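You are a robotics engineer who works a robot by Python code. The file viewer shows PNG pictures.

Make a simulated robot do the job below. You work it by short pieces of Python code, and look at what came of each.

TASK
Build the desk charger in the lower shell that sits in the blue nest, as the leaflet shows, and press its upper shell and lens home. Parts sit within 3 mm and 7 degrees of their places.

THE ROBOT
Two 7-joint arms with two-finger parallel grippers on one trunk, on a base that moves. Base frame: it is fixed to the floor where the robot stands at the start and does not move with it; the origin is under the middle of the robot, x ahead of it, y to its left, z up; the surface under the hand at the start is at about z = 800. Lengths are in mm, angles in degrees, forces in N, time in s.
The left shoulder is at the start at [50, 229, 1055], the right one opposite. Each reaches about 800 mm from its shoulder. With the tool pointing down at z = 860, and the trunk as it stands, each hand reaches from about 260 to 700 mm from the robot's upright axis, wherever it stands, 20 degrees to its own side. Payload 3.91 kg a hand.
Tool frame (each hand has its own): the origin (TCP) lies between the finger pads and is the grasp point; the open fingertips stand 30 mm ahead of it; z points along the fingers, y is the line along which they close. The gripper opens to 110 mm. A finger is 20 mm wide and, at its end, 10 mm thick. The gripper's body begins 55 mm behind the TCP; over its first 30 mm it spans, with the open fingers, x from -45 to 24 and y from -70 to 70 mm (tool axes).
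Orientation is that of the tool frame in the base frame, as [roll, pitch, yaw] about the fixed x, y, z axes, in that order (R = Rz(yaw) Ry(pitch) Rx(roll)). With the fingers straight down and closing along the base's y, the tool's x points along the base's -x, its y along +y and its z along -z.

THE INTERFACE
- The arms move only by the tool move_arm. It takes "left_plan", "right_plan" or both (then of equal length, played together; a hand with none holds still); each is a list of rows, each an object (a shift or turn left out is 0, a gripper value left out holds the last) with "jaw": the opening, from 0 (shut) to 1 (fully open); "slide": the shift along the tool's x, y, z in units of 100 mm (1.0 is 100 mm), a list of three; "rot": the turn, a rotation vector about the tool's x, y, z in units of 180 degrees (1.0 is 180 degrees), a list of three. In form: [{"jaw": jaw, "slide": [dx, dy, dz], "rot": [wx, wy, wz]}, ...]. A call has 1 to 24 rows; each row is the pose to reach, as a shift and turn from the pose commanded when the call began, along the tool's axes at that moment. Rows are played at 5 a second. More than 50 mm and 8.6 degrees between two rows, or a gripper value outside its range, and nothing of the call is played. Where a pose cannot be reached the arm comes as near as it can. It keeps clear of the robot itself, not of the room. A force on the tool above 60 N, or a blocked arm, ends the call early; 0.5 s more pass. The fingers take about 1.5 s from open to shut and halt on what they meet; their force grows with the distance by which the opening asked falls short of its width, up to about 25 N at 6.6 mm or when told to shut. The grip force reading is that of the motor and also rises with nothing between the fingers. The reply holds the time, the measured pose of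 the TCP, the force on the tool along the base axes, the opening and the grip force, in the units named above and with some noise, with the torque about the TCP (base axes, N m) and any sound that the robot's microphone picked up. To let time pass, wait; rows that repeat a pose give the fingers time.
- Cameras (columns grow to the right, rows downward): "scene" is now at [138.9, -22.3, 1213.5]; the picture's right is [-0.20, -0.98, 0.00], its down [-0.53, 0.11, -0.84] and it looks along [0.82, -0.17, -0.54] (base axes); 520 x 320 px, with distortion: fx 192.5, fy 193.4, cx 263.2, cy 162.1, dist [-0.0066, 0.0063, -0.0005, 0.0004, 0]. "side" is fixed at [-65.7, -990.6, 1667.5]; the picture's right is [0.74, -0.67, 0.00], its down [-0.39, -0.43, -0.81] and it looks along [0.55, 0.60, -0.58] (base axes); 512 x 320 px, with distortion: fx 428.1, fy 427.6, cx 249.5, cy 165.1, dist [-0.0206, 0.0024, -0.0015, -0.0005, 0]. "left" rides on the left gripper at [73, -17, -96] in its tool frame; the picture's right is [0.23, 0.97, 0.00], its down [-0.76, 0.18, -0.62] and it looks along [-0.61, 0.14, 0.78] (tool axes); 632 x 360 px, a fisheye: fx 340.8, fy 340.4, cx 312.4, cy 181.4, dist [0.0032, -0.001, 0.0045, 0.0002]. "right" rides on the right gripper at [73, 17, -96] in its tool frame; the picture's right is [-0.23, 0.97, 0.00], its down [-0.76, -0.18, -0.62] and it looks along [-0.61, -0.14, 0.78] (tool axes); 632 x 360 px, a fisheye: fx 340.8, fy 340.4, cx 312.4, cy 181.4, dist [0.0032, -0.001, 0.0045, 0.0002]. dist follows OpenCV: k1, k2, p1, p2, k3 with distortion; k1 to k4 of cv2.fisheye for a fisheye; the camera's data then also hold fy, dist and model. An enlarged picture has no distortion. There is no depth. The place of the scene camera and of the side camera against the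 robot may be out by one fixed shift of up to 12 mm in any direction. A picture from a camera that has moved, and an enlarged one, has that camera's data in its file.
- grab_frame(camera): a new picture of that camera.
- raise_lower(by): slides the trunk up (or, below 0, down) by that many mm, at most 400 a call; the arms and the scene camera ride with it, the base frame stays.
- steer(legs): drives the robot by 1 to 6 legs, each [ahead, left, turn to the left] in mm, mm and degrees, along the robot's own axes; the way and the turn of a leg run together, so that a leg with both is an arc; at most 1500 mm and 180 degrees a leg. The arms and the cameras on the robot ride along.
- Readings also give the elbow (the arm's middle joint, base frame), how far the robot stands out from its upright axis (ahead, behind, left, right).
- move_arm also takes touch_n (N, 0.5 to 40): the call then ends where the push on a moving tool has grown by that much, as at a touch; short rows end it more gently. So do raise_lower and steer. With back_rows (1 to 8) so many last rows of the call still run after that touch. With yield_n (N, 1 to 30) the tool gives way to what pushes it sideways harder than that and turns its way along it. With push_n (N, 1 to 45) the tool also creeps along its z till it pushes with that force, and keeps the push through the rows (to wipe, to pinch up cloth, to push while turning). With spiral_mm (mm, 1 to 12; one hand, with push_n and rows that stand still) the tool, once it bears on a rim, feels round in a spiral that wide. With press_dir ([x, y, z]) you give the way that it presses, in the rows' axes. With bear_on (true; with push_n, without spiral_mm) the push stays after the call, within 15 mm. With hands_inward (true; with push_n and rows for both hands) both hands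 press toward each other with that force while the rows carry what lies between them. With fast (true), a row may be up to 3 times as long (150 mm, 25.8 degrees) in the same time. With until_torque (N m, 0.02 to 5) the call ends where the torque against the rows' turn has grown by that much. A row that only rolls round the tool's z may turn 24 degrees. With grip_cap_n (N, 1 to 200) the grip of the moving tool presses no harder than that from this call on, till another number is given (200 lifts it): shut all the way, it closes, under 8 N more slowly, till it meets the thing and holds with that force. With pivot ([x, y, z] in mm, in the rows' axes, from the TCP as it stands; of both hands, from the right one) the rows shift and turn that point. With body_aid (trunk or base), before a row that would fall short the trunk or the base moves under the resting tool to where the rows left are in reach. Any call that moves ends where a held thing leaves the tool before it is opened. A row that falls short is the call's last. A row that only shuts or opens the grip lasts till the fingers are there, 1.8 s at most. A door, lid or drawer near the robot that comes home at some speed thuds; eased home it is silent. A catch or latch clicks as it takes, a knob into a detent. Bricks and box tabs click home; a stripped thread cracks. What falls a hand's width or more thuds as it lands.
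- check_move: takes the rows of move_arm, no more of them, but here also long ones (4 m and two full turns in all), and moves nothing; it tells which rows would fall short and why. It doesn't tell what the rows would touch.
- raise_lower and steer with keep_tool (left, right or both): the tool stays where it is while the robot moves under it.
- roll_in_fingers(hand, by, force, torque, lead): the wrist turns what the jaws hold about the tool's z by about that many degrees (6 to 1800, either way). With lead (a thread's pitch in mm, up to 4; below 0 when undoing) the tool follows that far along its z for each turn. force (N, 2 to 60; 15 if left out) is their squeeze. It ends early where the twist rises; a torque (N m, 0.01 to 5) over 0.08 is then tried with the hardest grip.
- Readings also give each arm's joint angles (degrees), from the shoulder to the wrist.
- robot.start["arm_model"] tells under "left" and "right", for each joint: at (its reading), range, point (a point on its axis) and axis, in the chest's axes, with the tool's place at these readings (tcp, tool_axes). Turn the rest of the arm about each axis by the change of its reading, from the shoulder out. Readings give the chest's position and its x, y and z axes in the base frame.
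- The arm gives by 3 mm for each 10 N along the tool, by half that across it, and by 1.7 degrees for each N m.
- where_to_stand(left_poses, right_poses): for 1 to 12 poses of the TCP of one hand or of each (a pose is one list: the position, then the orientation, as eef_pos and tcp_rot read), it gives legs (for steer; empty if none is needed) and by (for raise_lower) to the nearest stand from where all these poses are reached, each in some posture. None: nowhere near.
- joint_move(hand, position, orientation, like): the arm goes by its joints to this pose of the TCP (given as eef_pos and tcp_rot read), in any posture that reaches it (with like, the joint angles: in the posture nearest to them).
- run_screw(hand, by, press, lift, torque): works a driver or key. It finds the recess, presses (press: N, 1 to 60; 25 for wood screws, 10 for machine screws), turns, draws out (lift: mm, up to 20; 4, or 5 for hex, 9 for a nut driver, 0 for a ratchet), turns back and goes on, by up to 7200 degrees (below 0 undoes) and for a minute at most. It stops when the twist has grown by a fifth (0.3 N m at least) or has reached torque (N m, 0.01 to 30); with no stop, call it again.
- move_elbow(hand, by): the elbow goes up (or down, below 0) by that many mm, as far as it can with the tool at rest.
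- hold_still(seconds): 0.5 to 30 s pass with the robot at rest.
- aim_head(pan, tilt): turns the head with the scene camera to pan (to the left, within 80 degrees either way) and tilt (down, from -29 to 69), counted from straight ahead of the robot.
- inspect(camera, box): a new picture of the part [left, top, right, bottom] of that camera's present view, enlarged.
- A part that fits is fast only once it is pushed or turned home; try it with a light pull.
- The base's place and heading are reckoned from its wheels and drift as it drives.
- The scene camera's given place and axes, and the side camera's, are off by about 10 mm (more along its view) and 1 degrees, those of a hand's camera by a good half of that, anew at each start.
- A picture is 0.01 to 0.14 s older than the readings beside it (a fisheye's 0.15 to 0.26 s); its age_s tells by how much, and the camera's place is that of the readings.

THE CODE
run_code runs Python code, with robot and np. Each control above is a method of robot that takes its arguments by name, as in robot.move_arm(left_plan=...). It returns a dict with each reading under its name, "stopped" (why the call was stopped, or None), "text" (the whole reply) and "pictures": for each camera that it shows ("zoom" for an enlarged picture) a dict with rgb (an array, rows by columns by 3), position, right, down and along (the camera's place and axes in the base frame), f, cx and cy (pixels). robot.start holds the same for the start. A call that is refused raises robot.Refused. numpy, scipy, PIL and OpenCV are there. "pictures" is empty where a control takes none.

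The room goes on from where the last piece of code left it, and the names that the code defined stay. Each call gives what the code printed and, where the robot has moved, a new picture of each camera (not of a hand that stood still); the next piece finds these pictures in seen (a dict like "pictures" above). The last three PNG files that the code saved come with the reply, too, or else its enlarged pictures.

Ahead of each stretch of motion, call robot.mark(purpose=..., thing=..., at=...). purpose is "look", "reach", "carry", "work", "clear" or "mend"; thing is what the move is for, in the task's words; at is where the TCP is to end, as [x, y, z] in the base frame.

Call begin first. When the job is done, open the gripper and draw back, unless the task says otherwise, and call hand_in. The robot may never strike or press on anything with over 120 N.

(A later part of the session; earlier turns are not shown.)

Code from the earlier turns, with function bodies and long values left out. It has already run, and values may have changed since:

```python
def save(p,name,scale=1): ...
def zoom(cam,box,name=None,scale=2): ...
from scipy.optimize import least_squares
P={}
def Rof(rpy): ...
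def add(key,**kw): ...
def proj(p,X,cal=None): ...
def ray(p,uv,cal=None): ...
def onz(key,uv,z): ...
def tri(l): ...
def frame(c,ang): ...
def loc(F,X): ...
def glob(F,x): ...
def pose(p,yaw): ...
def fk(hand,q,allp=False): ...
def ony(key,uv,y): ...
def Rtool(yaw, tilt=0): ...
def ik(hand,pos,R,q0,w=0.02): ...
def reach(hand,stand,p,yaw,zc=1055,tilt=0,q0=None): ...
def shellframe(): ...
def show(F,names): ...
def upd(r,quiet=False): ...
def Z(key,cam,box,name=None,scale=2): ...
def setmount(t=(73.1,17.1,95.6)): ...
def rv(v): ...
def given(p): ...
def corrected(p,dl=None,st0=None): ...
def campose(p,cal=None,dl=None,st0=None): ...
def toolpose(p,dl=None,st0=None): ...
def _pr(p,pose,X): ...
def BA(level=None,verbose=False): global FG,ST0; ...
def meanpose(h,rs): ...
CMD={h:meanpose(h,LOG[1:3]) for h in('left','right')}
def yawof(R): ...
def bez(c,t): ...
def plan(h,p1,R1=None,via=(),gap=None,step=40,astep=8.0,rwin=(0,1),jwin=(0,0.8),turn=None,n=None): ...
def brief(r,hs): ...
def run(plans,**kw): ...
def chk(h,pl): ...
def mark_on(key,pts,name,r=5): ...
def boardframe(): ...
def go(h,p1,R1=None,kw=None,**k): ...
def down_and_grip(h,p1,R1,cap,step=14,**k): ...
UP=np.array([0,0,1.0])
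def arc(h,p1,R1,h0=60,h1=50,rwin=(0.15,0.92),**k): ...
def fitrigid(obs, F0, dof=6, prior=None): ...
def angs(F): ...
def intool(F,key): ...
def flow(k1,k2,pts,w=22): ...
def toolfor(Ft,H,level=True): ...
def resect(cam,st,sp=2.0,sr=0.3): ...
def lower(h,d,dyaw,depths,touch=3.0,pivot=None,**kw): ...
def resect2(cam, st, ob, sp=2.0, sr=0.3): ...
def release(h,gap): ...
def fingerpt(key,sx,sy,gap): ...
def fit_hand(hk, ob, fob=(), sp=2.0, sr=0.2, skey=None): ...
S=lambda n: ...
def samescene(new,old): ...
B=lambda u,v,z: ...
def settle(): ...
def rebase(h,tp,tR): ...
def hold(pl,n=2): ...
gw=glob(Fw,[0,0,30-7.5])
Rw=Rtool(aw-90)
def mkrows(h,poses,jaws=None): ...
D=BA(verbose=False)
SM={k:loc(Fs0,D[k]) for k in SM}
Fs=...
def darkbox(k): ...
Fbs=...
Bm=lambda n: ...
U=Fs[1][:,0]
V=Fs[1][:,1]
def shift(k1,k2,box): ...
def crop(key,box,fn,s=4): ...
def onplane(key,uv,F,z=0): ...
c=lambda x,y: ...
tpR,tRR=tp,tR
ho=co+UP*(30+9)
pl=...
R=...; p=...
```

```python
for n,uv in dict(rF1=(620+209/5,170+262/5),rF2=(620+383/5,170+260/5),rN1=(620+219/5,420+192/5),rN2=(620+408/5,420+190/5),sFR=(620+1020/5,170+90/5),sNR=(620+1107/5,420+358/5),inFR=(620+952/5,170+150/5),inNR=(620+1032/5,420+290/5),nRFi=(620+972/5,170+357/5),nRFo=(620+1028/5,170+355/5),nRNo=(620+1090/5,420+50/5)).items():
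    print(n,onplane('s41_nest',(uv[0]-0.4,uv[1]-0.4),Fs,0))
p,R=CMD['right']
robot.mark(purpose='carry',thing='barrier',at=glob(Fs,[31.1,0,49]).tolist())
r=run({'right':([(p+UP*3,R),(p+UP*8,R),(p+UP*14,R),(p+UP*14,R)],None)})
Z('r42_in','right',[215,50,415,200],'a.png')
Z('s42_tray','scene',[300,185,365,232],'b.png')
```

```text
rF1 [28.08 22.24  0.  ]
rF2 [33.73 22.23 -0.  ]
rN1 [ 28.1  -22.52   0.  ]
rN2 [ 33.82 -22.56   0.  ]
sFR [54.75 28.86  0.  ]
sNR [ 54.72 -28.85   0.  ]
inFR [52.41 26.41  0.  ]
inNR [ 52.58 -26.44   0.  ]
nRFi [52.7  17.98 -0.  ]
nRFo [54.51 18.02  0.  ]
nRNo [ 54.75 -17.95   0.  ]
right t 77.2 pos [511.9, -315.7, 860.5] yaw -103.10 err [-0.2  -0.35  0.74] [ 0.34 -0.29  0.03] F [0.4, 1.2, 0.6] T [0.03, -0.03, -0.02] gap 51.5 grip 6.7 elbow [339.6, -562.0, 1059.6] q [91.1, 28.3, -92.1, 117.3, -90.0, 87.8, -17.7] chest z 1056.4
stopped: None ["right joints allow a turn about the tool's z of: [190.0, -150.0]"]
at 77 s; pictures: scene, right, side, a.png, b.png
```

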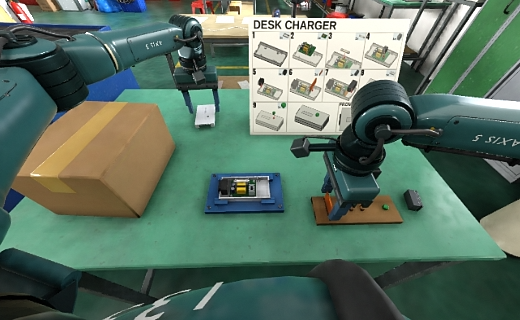

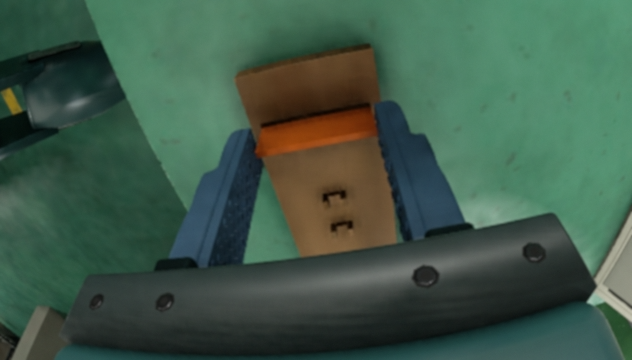

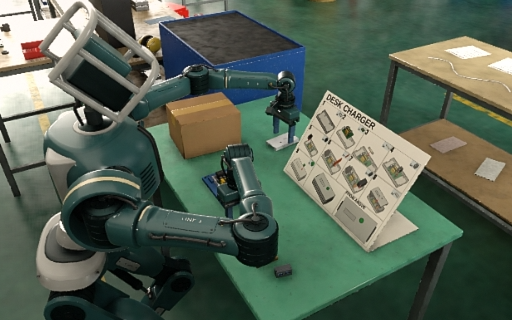

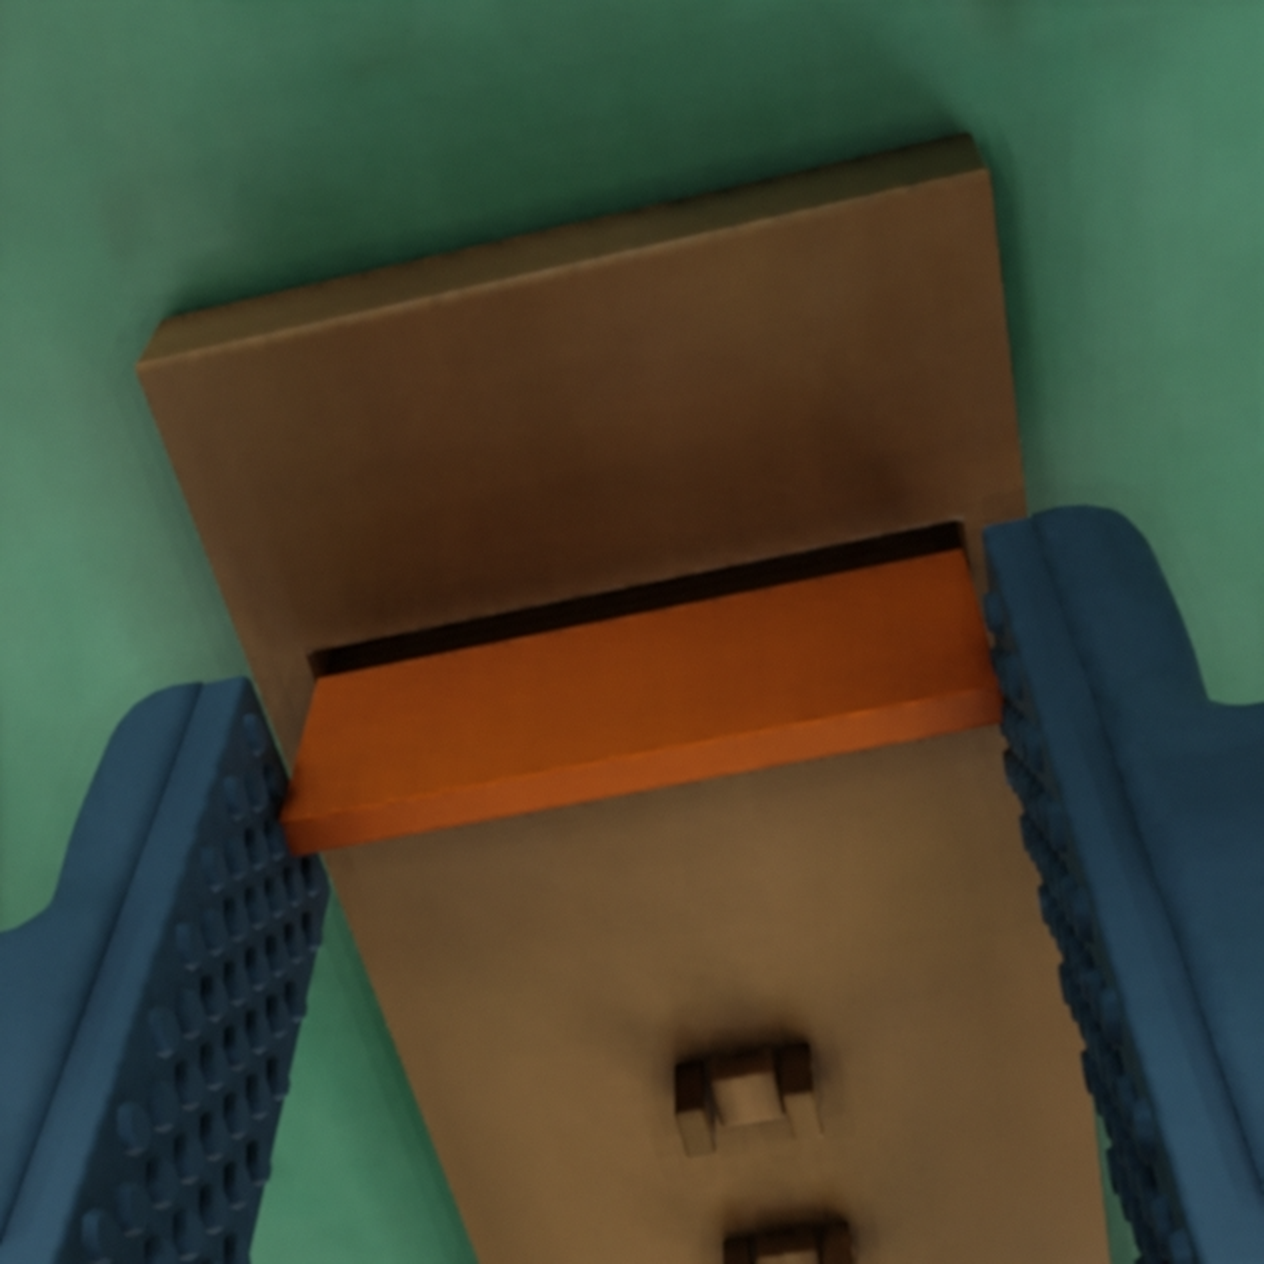

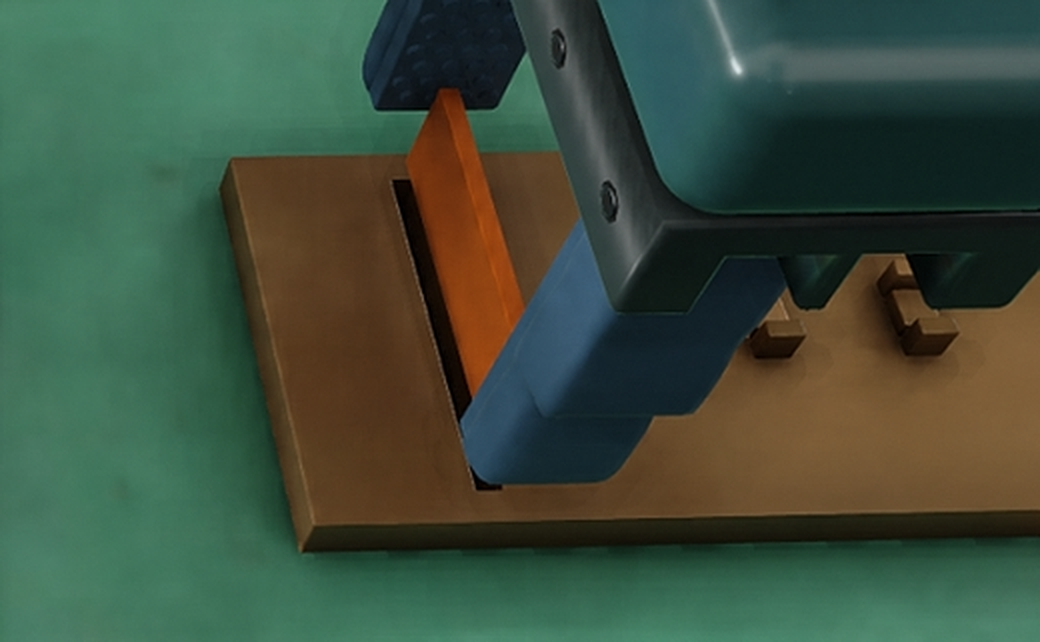

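```python
samescene('s42_tray','s34_nest')
ob=[('r42_in',D['tFL'],(989,169)),('r42_in',D['tNL'],(138,367))]
tp,tR=fit_hand('r42_in',ob,[('s42_tray',1,1,51.5,(374,109)),('s42_tray',-1,1,51.5,(495,108))],sp=2.5,sr=0.25)
F0=(tp-UP*22.5,Fs[1])
def f(x):
    F=(F0[0]+x[:3],rv(x[3:6])@F0[1]); h=x[6]; t=x[7]/2; L=25.95
    ob=[('r42_in',[-t,-L,0],(282,821)),('r42_in',[t,-L,0],(292,856)),('r42_in',[-t,L,0],(999,686)),('r42_in',[t,L,0],(1003,722)),('r42_in',[-t,-L,-h],(318,678)),('r42_in',[-t,L,-h],(962,549)),('s42_tray',[-t,L,0],(442,89)),('s42_tray',[t,L,0],(458,89)),('s42_tray',[-t,L,-h],(405,163))]
    return np.concatenate([proj(P[k],glob(F,X))-np.array(uv) for k,X,uv in ob]+[x[3:4]*0.5])
s=least_squares(f,np.array([0,0,0,0,0,0,22,3.0])); print(s.x,np.round(s.fun,1))
Fw2=(F0[0]+s.x[:3],rv(s.x[3:6])@F0[1]); HW=intool(Fw2,'r42_in'); hW=s.x[6]; print(HW, angs(Fw2),angs((tp,tR)))
print('bottom in tool',HW[0]+HW[1]@np.array([0,0,-hW]))
```

```text
hand ('right', 42) [ 0.32  1.9  -2.22 -0.06 -0.11  0.  ] res [-1.9 -0.4  1.1 -0.8 -1.6  2.2 -1.8  1.9]
[ 0.12 -0.31 -0.4   0.23 -0.39 -0.2  21.01  2.92] [-1.9  1.4  1.  -1.   1.4  2.2  1.8  2.3  0.3 -0.2  0.8  1.7 -6.   4.  -3.6  3.8 -3.   1.4  0.1]
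(array([-0.32,  0.03, 22.9 ]), array([[-1.  , -0.01, -0.  ],
       [-0.01,  1.  ,  0.  ],
       [ 0.  ,  0.  , -1.  ]])) [   0.33    0.32 -103.46] [179.6   -0.1   76.83]
bottom in tool [-0.24  0.   43.91]
at 77 s; pictures: none, as the robot has not moved
```

```python
Ft=(glob(Fs,[30.95,0,21.3+4]),Fs[1])
pt,Rt=toolfor(Ft,HW); print(pt,yawof(Rt))
pl=arc('right',pt,Rt,h0=40,h1=30,step=32)
for p,R in pl[0]: print(loc(Fs,p)-[0,0,44])
r=run({'right':hold(pl,3)})
Z('r43_in','right',[215,50,415,200],'a.png')
Z('s43_nest','scene',[215,163,280,208],'b.png')
Z('r43_all','right',[200,0,440,200],'c.png')
```

```text
[ 594.51 -183.6   873.51] -102.97093195517948
[170.57 -47.57   4.57]
[149.5  -40.41  15.62]
[121.7  -30.97  21.85]
[ 91.74 -20.79  23.98]
[ 63.37 -11.15  22.16]
[40.54 -3.39 15.9 ]
[30.63 -0.03  4.2 ]
right t 79.3 pos [594.5, -183.1, 873.9] yaw -103.10 err [-0.01  0.5   0.39] [ 0.27 -0.17 -0.13] F [-0.1, -0.1, -0.7] T [-0.04, -0.01, 0.03] gap 51.5 grip 6.2 elbow [441.0, -440.6, 1066.7] q [92.3, -0.9, -90.6, 92.1, -87.8, 89.0, -13.6] chest z 1056.4
stopped: None ["right joints allow a turn about the tool's z of: [210.0, -150.0]"]
at 79 s; pictures: scene, right, side, a.png, b.png, c.png
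```

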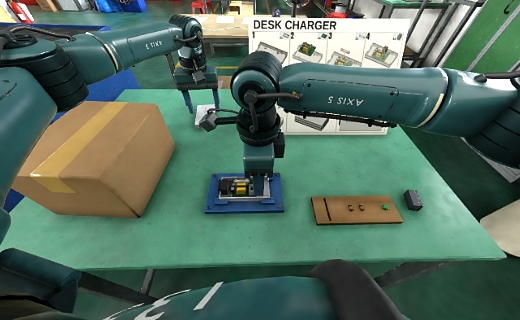

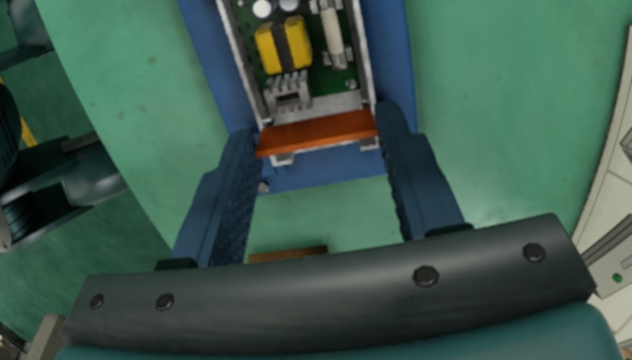

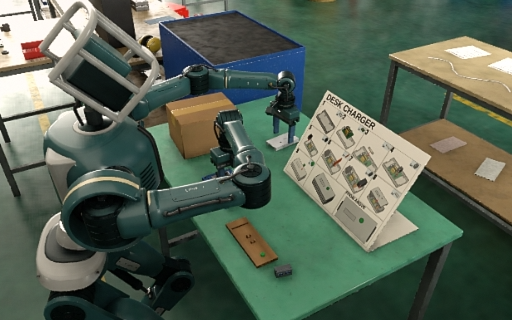

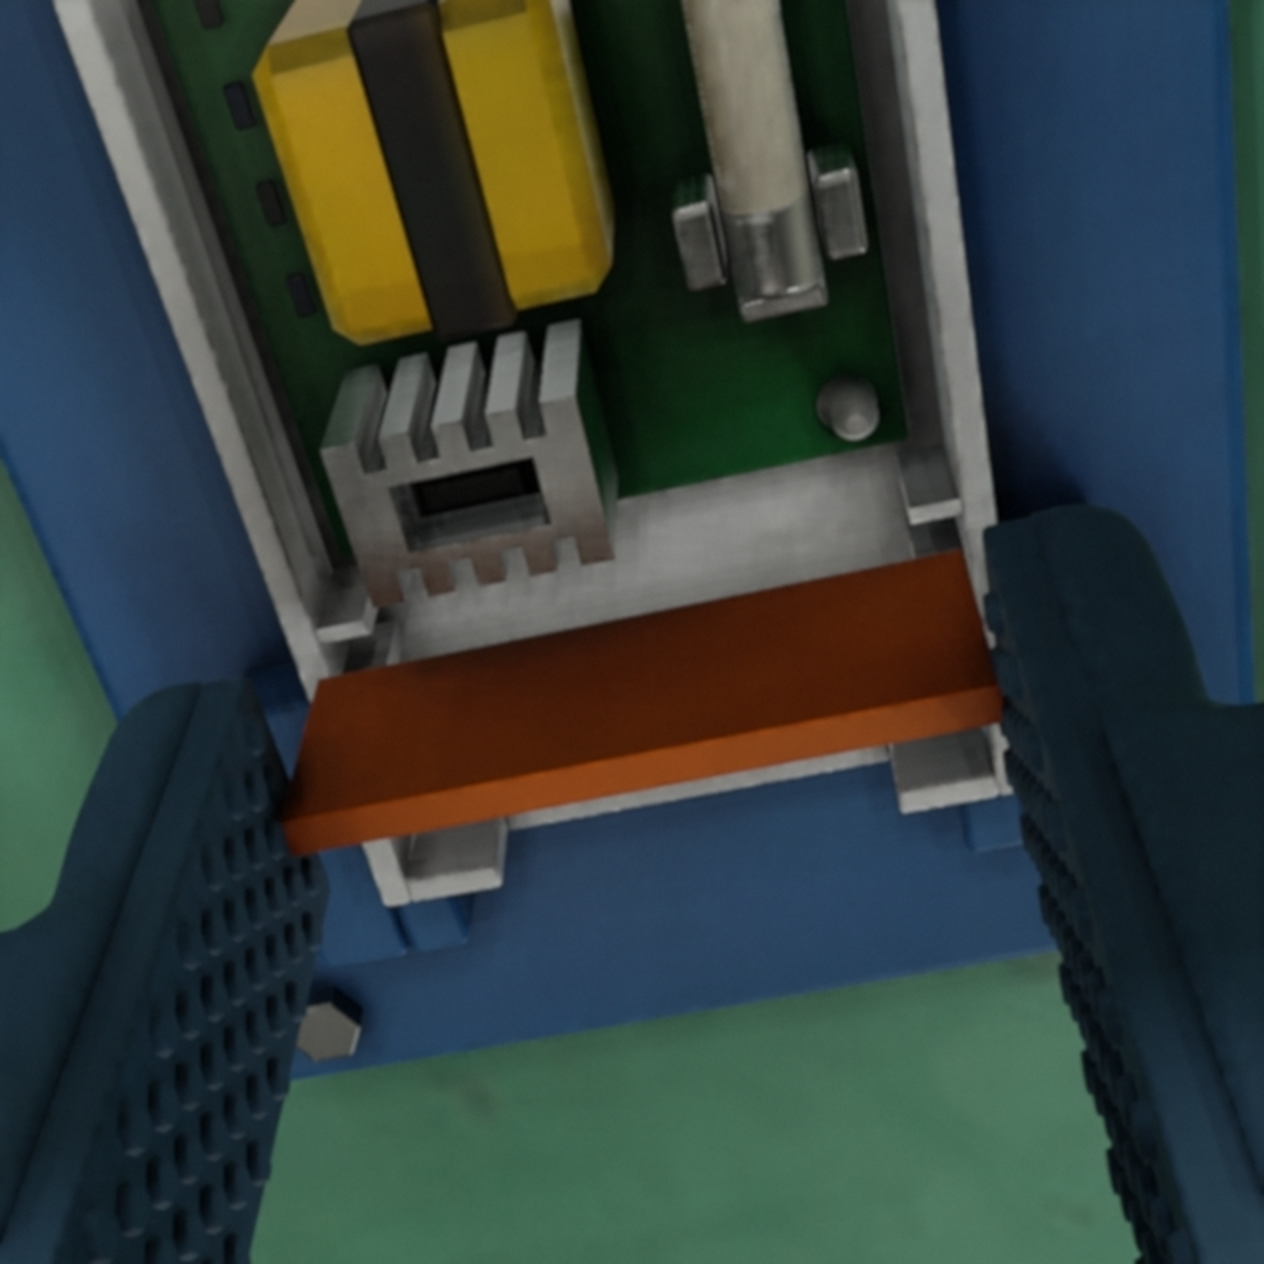

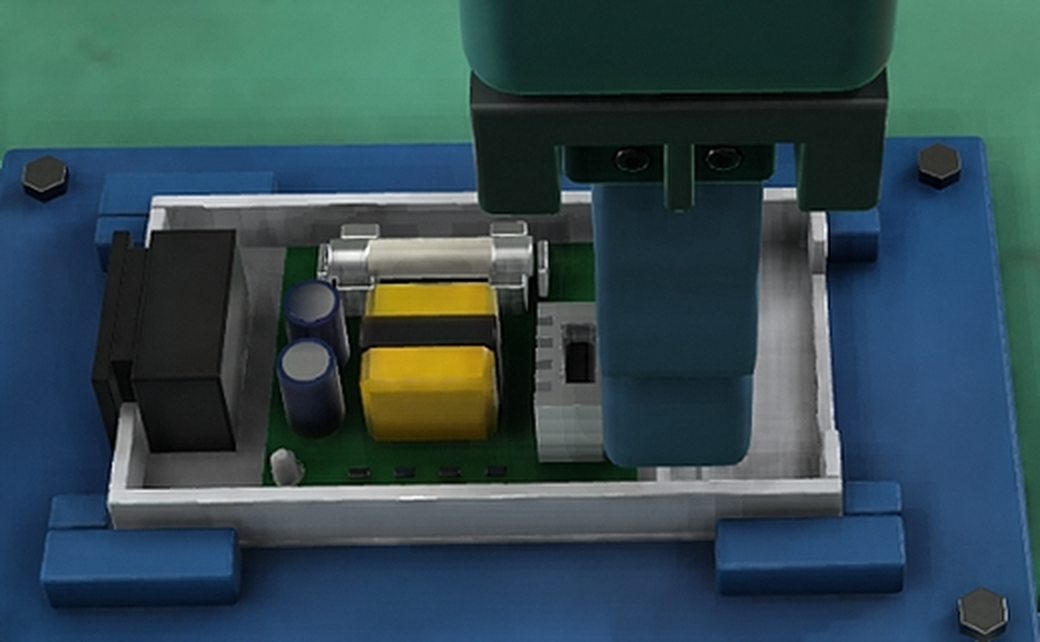

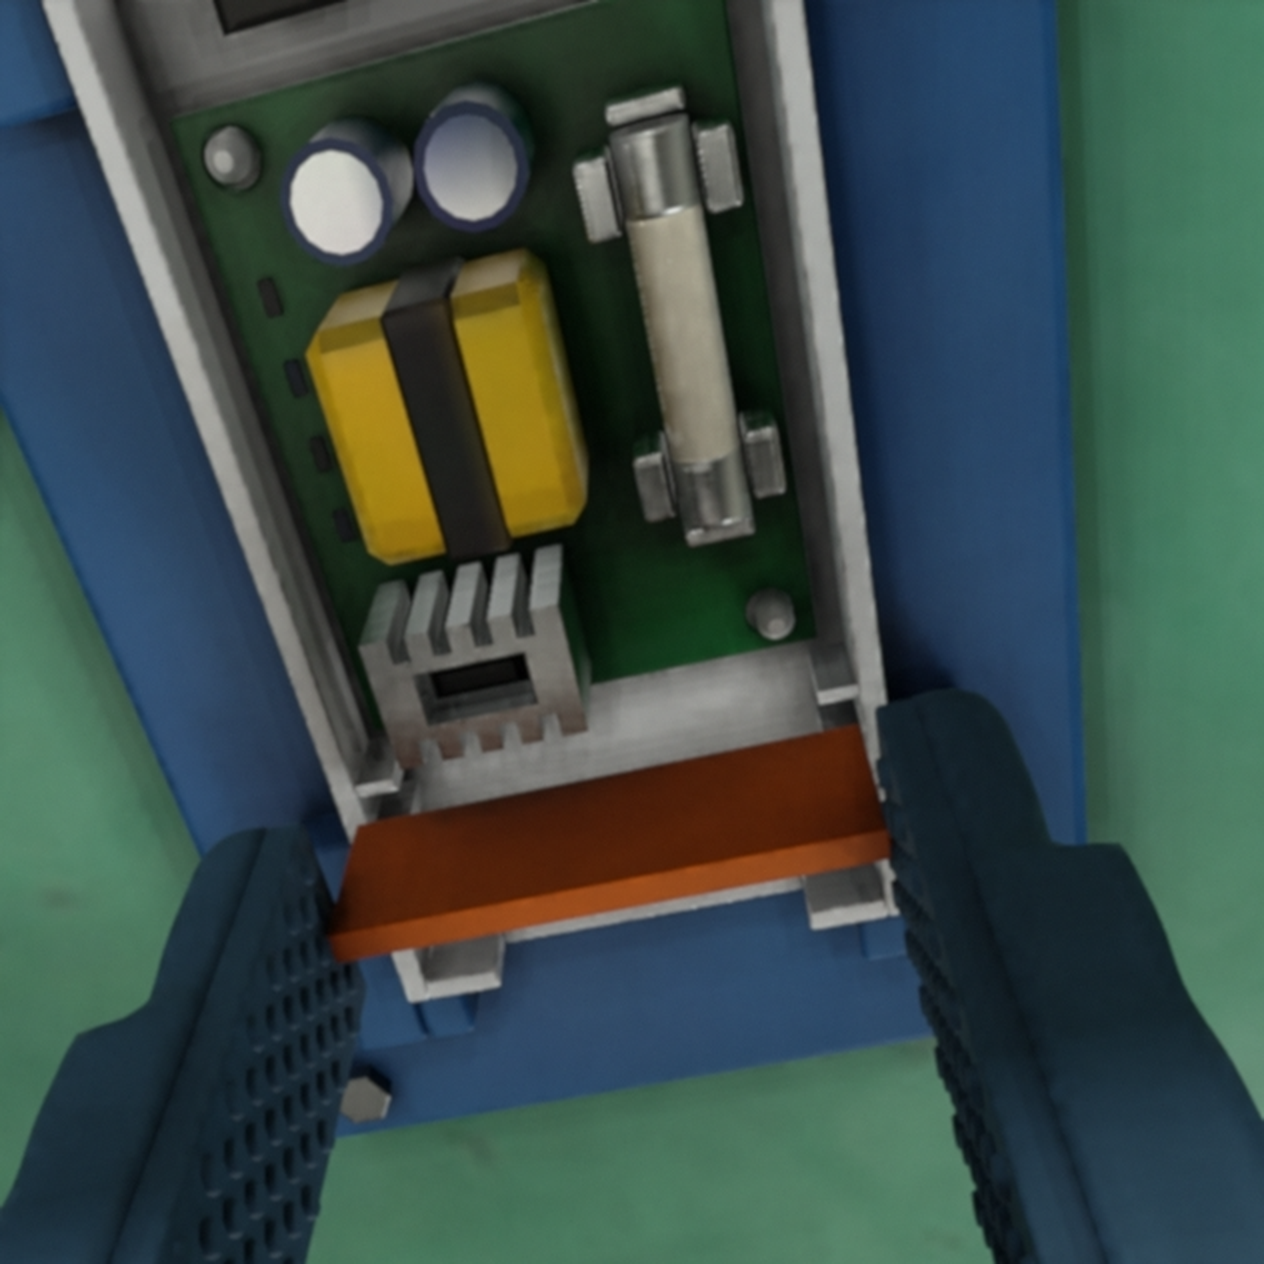

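```python
samescene('s43_nest','s34_nest')
G=lambda u,v,z=0:glob(Fs,[u,v,z])
ob=[('r43_in',G(54.85,-28.87),(387,905)),('r43_in',G(54.85,17.97),(902,812)),('r43_in',G(54.85,-17.97),(501,885)),('r43_in',G(28.2,22.4),(911,524)),('r43_in',G(28.2,-22.4),(370,634)),('r43_in',G(28.2,26.5),(960,514)),('r43_in',G(28.2,-26.5),(320,642)),('r43_in',S('pFR'),(855,421)),('r43_all',S('pNL'),(225,160)),('r43_all',Bm('cap1'),(472,166)),('r43_all',Bm('cap2'),(338,201))]
tp,tR=fit_hand('r43_in',ob,sp=2.5,sr=0.25)
Fw3=(tp+tR@HW[0],tR@HW[1]); print(tp,CMD['right'][0],angs((tp,tR)),yawof(tR))
for X in [[0,0,0],[0,-25.95,-hW],[0,25.95,-hW]]: print(loc(Fs,glob(Fw3,X)))
for n,X in dict(TNL=[-1.46,-25.95,0],TFL=[-1.46,25.95,0],BN=[-1.46,-25.95,-hW],BF=[-1.46,25.95,-hW]).items(): print(n,proj(P['r43_in'],glob(Fw3,X)))
crop('r43_in',(280,540,440,720),'a.png',6)
crop('r43_in',(860,420,1020,600),'b.png',6)
for sx in (1,-1): print(proj(P['s43_nest'],tp+tR@np.array([sx*10,-51.5/2-10,30])),proj(P['s43_nest'],fingerpt('r43_in',sx,-1,51.5)))
```

```text
hand ('right', 43) [-0.79 -1.22 -0.17  0.33 -0.07  0.14] res [-0.3 -0.  -0.3  0.1  1.1 -0.6  0.1 -1.1 -1.6 -1.2  2.  -1.4 -0.  -0.2 -0.5  3.2 -1.8  0.6  0.1  0.3  1.2  0.2]
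[ 594.29 -183.48  874.25] [ 594.51 -183.6   873.51] [179.91  -0.54  76.92] -103.07736078834533
[30.67 -0.2  26.04]
[ 30.34 -26.15   5.02]
[30.44 25.75  5.03]
TNL [280.08 822.39]
TFL [1000.4   688.14]
BN [318.32 677.75]
BF [962.76 550.65]
[608.93 467.28] [611.5  413.09]
[748.66 465.35] [744.37 411.34]
at 79 s; pictures: a.png, b.png
```

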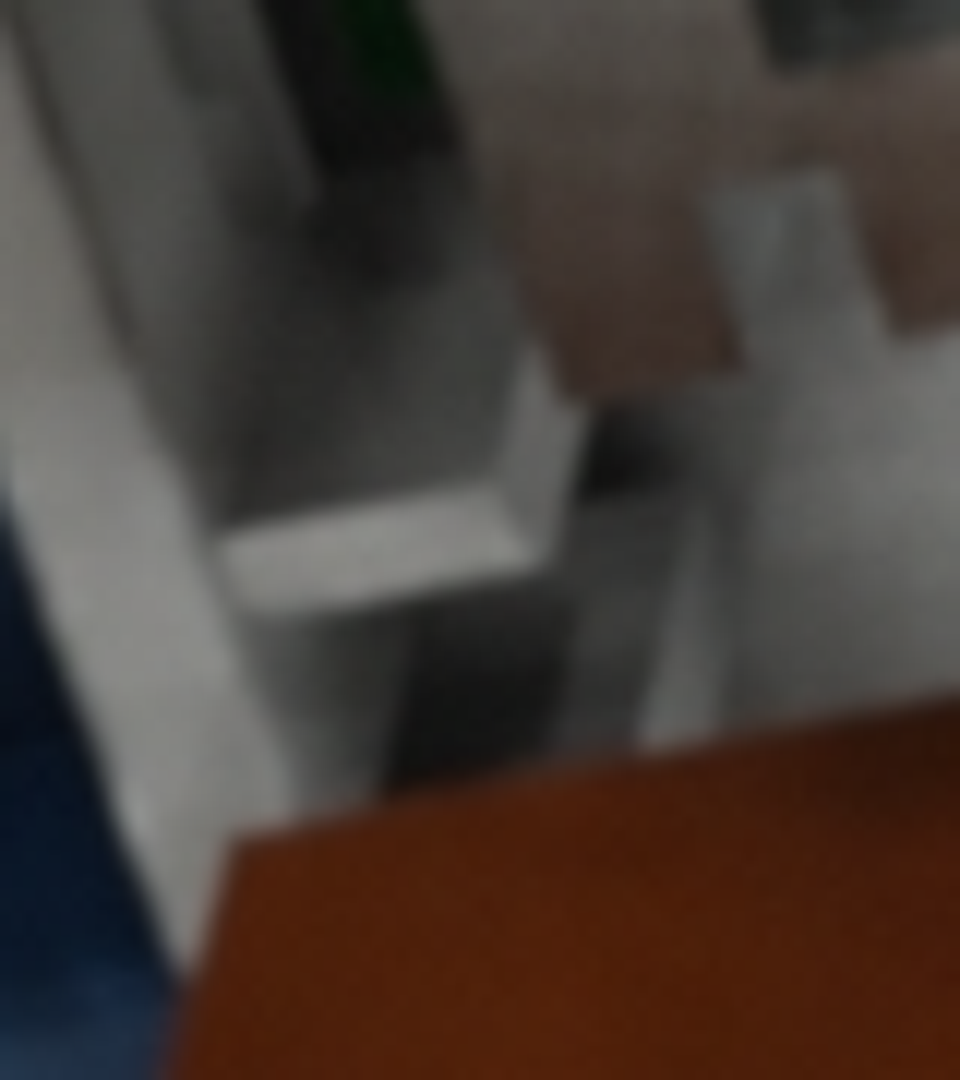

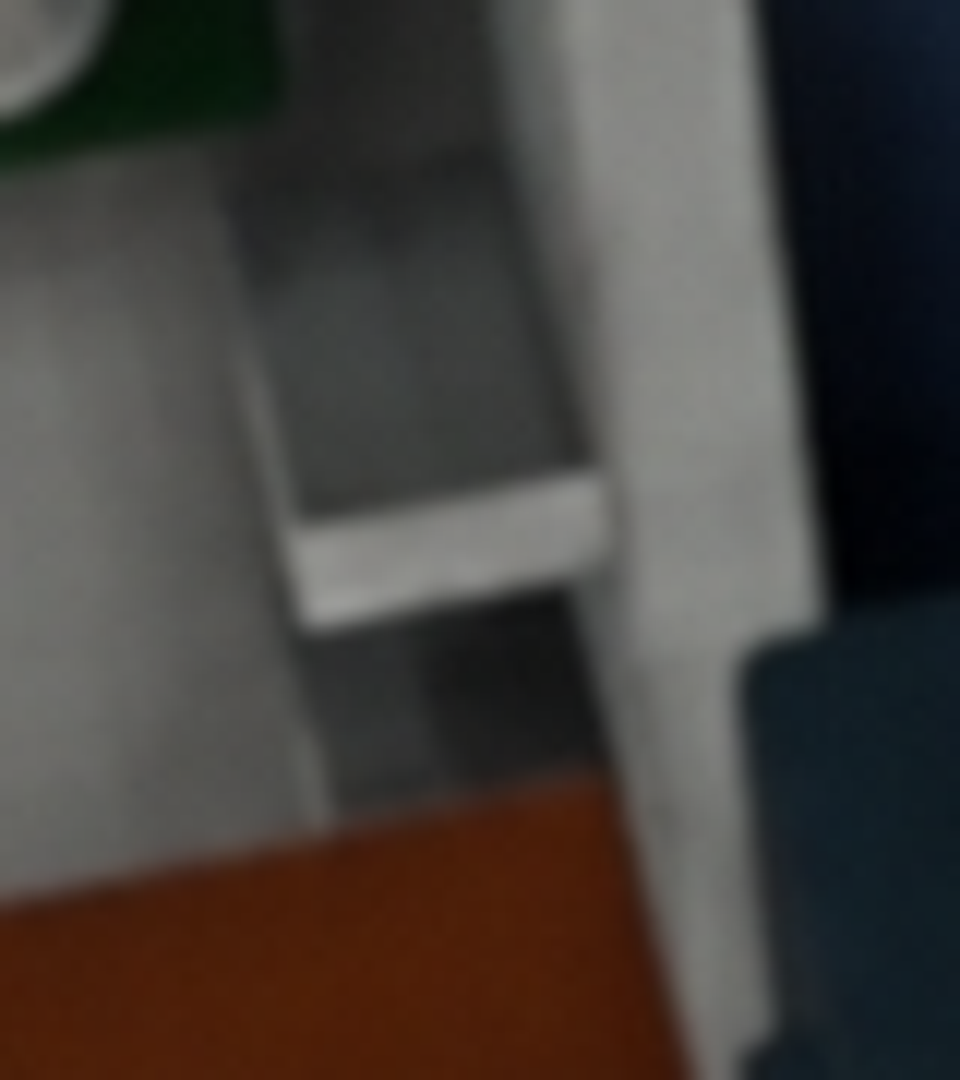

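```python
d=0.4*U+0.2*V
robot.mark(purpose='carry',thing='barrier',at=(CMD['right'][0]+d-17*UP).tolist())
r=lower('right',d[:2],0.0,[1,3,5,7,10,13,15.5,17,17.8,17.8,17.8],touch=3.5)
Z('r44_in','right',[215,50,415,200],'a.png')
Z('s44_nest','scene',[215,163,280,208],'b.png')
```

```text
right t 81.8 pos [594.2, -186.2, 857.4] yaw -103.10 err [0. 0. 0.] [ 0.27 -0.17 -0.13] F [0.8, -0.6, -0.7] T [0.02, -0.01, 0.03] gap 51.5 grip 6.4 elbow [440.1, -442.8, 1062.2] q [90.9, -0.8, -92.0, 92.2, -89.3, 87.7, -13.7] chest z 1056.4
stopped: stopped in row 10 (right hand): the force on the tool changed by as much as was asked; the commanded pose now lies on the row's line, as far along as the tool got ["right joints allow a turn about the tool's z of: [190.0, -150.0]", "stopped in row 10 (right hand): the force on the tool changed by as much as was asked; the commanded pose now lies on the row's line, as far along as the tool got"]
at 82 s; pictures: scene, right, side, a.png, b.png
```

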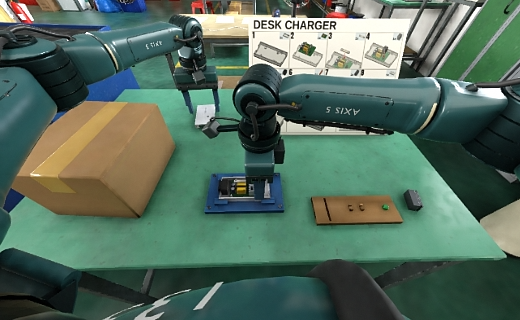

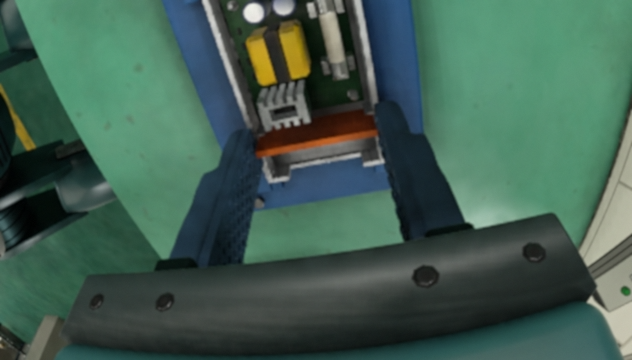

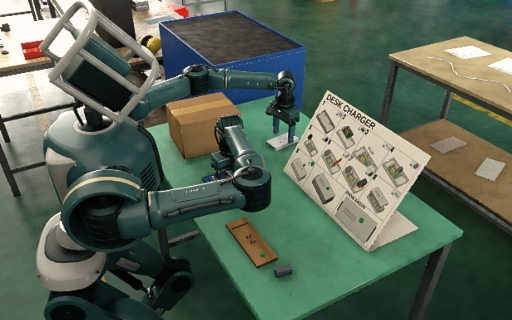

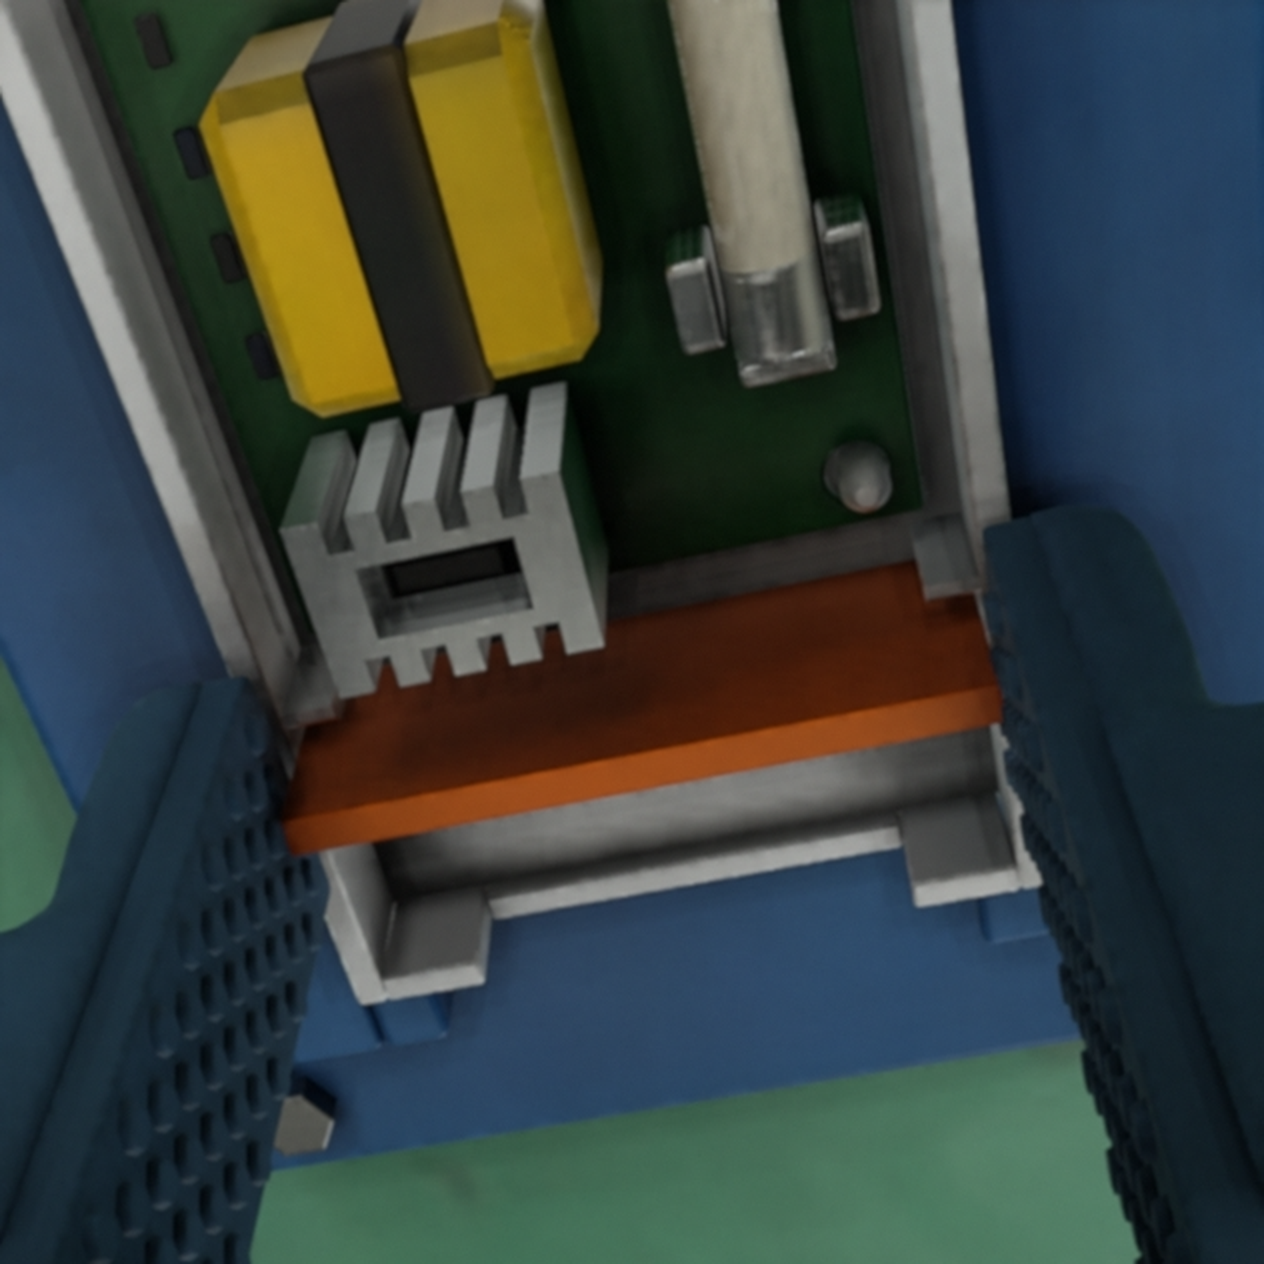

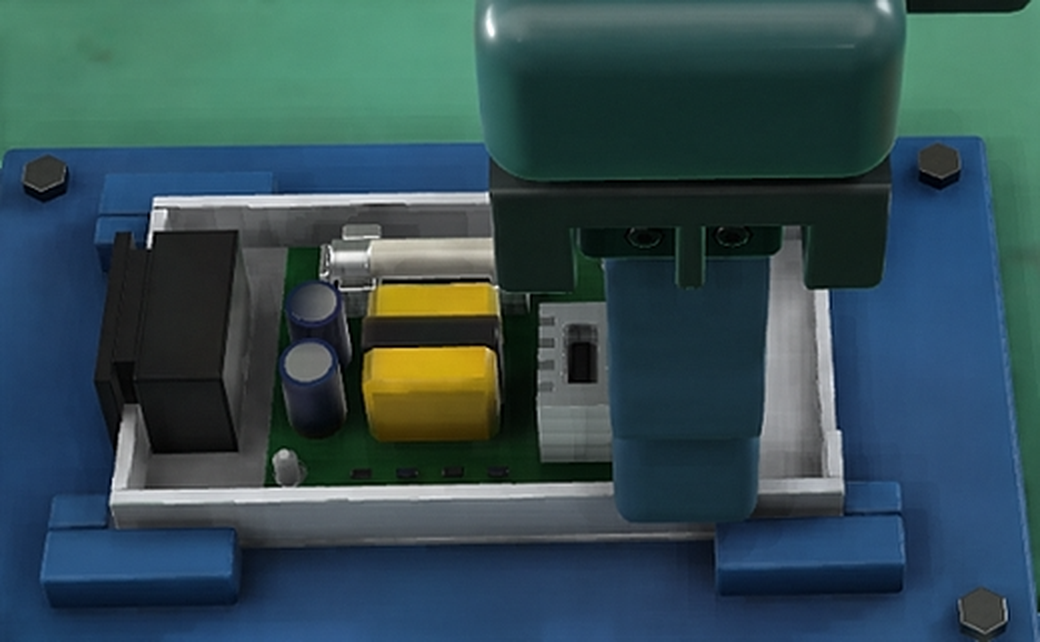

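```python
samescene('s44_nest','s34_nest')
for n,b in dict(boltF=[905,130,975,200],boltN=[945,580,1020,636],sNR=[800,440,850,500],sFL=[140,185,200,225],sNL=[100,470,150,510],inlet=[90,225,245,455],tr=[355,280,505,445]).items():
    print(n,np.round(shift('s41_nest','s44_nest',b),2))
def refit_shell(key,ref='s41_nest',boxes=None):
    global Fs,Fbs
    boxes=boxes or dict(sNR=[800,440,850,500],sFL=[140,185,200,225],sNL=[100,470,150,510])
    b0=np.mean([shift(ref,key,b)[:2] for b in ([905,130,975,200],[945,580,1020,636],[15,148,80,205])],0)
    obs=[(ref,SM[n],proj(P[ref],glob(FS41,SM[n]))+np.array(shift(ref,key,b)[:2])-b0) for n,b in boxes.items()]
    Fn=fitrigid(obs,FS41,3)
    rel=(loc(Fs,Fbs[0]),Fs[1].T@Fbs[1]); Fs=Fn; Fbs=(glob(Fs,rel[0]),Fs[1]@rel[1])
    print('shell moved',loc(FS41,Fs[0]),angs(Fs))
FS41=Fs
refit_shell('s44_nest')
G=lambda u,v,z=0:glob(Fs,[u,v,z])
ob=[('r44_in',G(54.85,-28.87),(363,1004)),('r44_in',G(54.85,17.97),(918,907)),('r44_in',G(54.85,-17.97),(485,982)),('r44_in',G(28.2,22.4),(926,600)),('r44_in',G(28.2,-22.4),(340,718)),('r44_in',S('pFR'),(866,496))]
tp,tR=fit_hand('r44_in',ob,sp=2.5,sr=0.25)
Fw3=(tp+tR@HW[0],tR@HW[1]); print(tp,angs((tp,tR)),yawof(tR))
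for X in [[0,0,0],[0,-25.95,-hW],[0,25.95,-hW]]: print(loc(Fs,glob(Fw3,X)))
for sx in (1,-1): print(proj(P['s44_nest'],tp+tR@np.array([sx*10,-51.5/2-10,30])))
for z in (-11,-12,-12.4,-13): print(z,onplane('r44_in',(915,562),Fs,z),onplane('r44_in',(610,619),Fs,z),onplane('r44_in',(700,848),Fs,z))
```

```text
boltF [-0.32 -0.15  0.99]
boltN [-0.07 -0.12  0.97]
sNR [2.63 0.27 0.96]
sFL [1.35 0.85 0.99]
sNL [1.76 0.55 0.99]
inlet [2.02 0.55 0.98]
tr [1.7  0.78 0.99]
fit res [-0.4 -0.1  0.2 -0.2  0.3  0.3]
shell moved [ 0.31 -0.12  0.  ] [   0.      0.   -103.21]
hand ('right', 44) [-0.39 -0.49  0.26  0.24 -0.09 -0.07] res [-0.5 -0.3 -0.5 -1.   1.3 -0.4  1.3  0.3 -1.5  0.3 -0.1  1. ]
[ 594.06 -184.7   858.65] [179.84  -0.4   76.76] -103.23827984342573
[31.65 -0.03 10.44]
[ 31.28 -25.95 -10.61]
[ 31.57  25.95 -10.54]
[619.76 524.14]
[755.46 522.3 ]
-11 [ 30.49  22.28 -11.  ] [ 30.07  -1.85 -11.  ] [ 52.86   0.73 -11.  ]
-12 [ 30.99  22.31 -12.  ] [ 30.57  -1.98 -12.  ] [ 53.52   0.62 -12.  ]
-12.4 [ 31.19  22.33 -12.4 ] [ 30.76  -2.04 -12.4 ] [ 53.78   0.57 -12.4 ]
-13 [ 31.49  22.35 -13.  ] [ 31.06  -2.12 -13.  ] [ 54.18   0.5  -13.  ]
at 82 s; pictures: none, as the robot has not moved
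```

```python
robot.mark(purpose='work',thing='barrier',at=(CMD['right'][0]-2*UP).tolist())
r=lower('right',(-0.5*U)[:2],0,[0.8,1.6,2.2,2.2,2.2,2.2],touch=8)
Z('r45_in','right',[215,50,415,200],'a.png')
Z('s45_nest','scene',[215,163,280,208],'b.png')
for n,b in dict(sNR=[800,440,850,500],fing=[600,420,770,530]).items():
    print(n,np.round(shift('s44_nest','s45_nest',b),2))
print(np.round(shift('r44_in','r45_in',[400,880,1000,1010]),2),np.round(shift('r44_in','r45_in',[500,700,950,800]),2))
```

```text
right t 83.1 pos [594.7, -184.8, 858.8] yaw -103.30 err [0.39 0.91 3.6 ] [ 0.07 -0.12 -0.33] F [-0.2, -1.2, 4.7] T [-0.06, 0.05, 0.01] gap 51.5 grip 6.6 elbow [440.0, -444.5, 1058.8] q [90.9, -0.9, -92.1, 92.0, -89.3, 87.7, -13.7] chest z 1056.4
stopped: None ["right joints allow a turn about the tool's z of: [180.0, -150.0]"]
sNR [-0.61 -0.06  0.99]
fing [-4.58 -0.45  0.99]
[0.91 5.78 1.  ] [ 4.97 -0.43  1.  ]
at 83 s; pictures: scene, side, a.png, b.png
```

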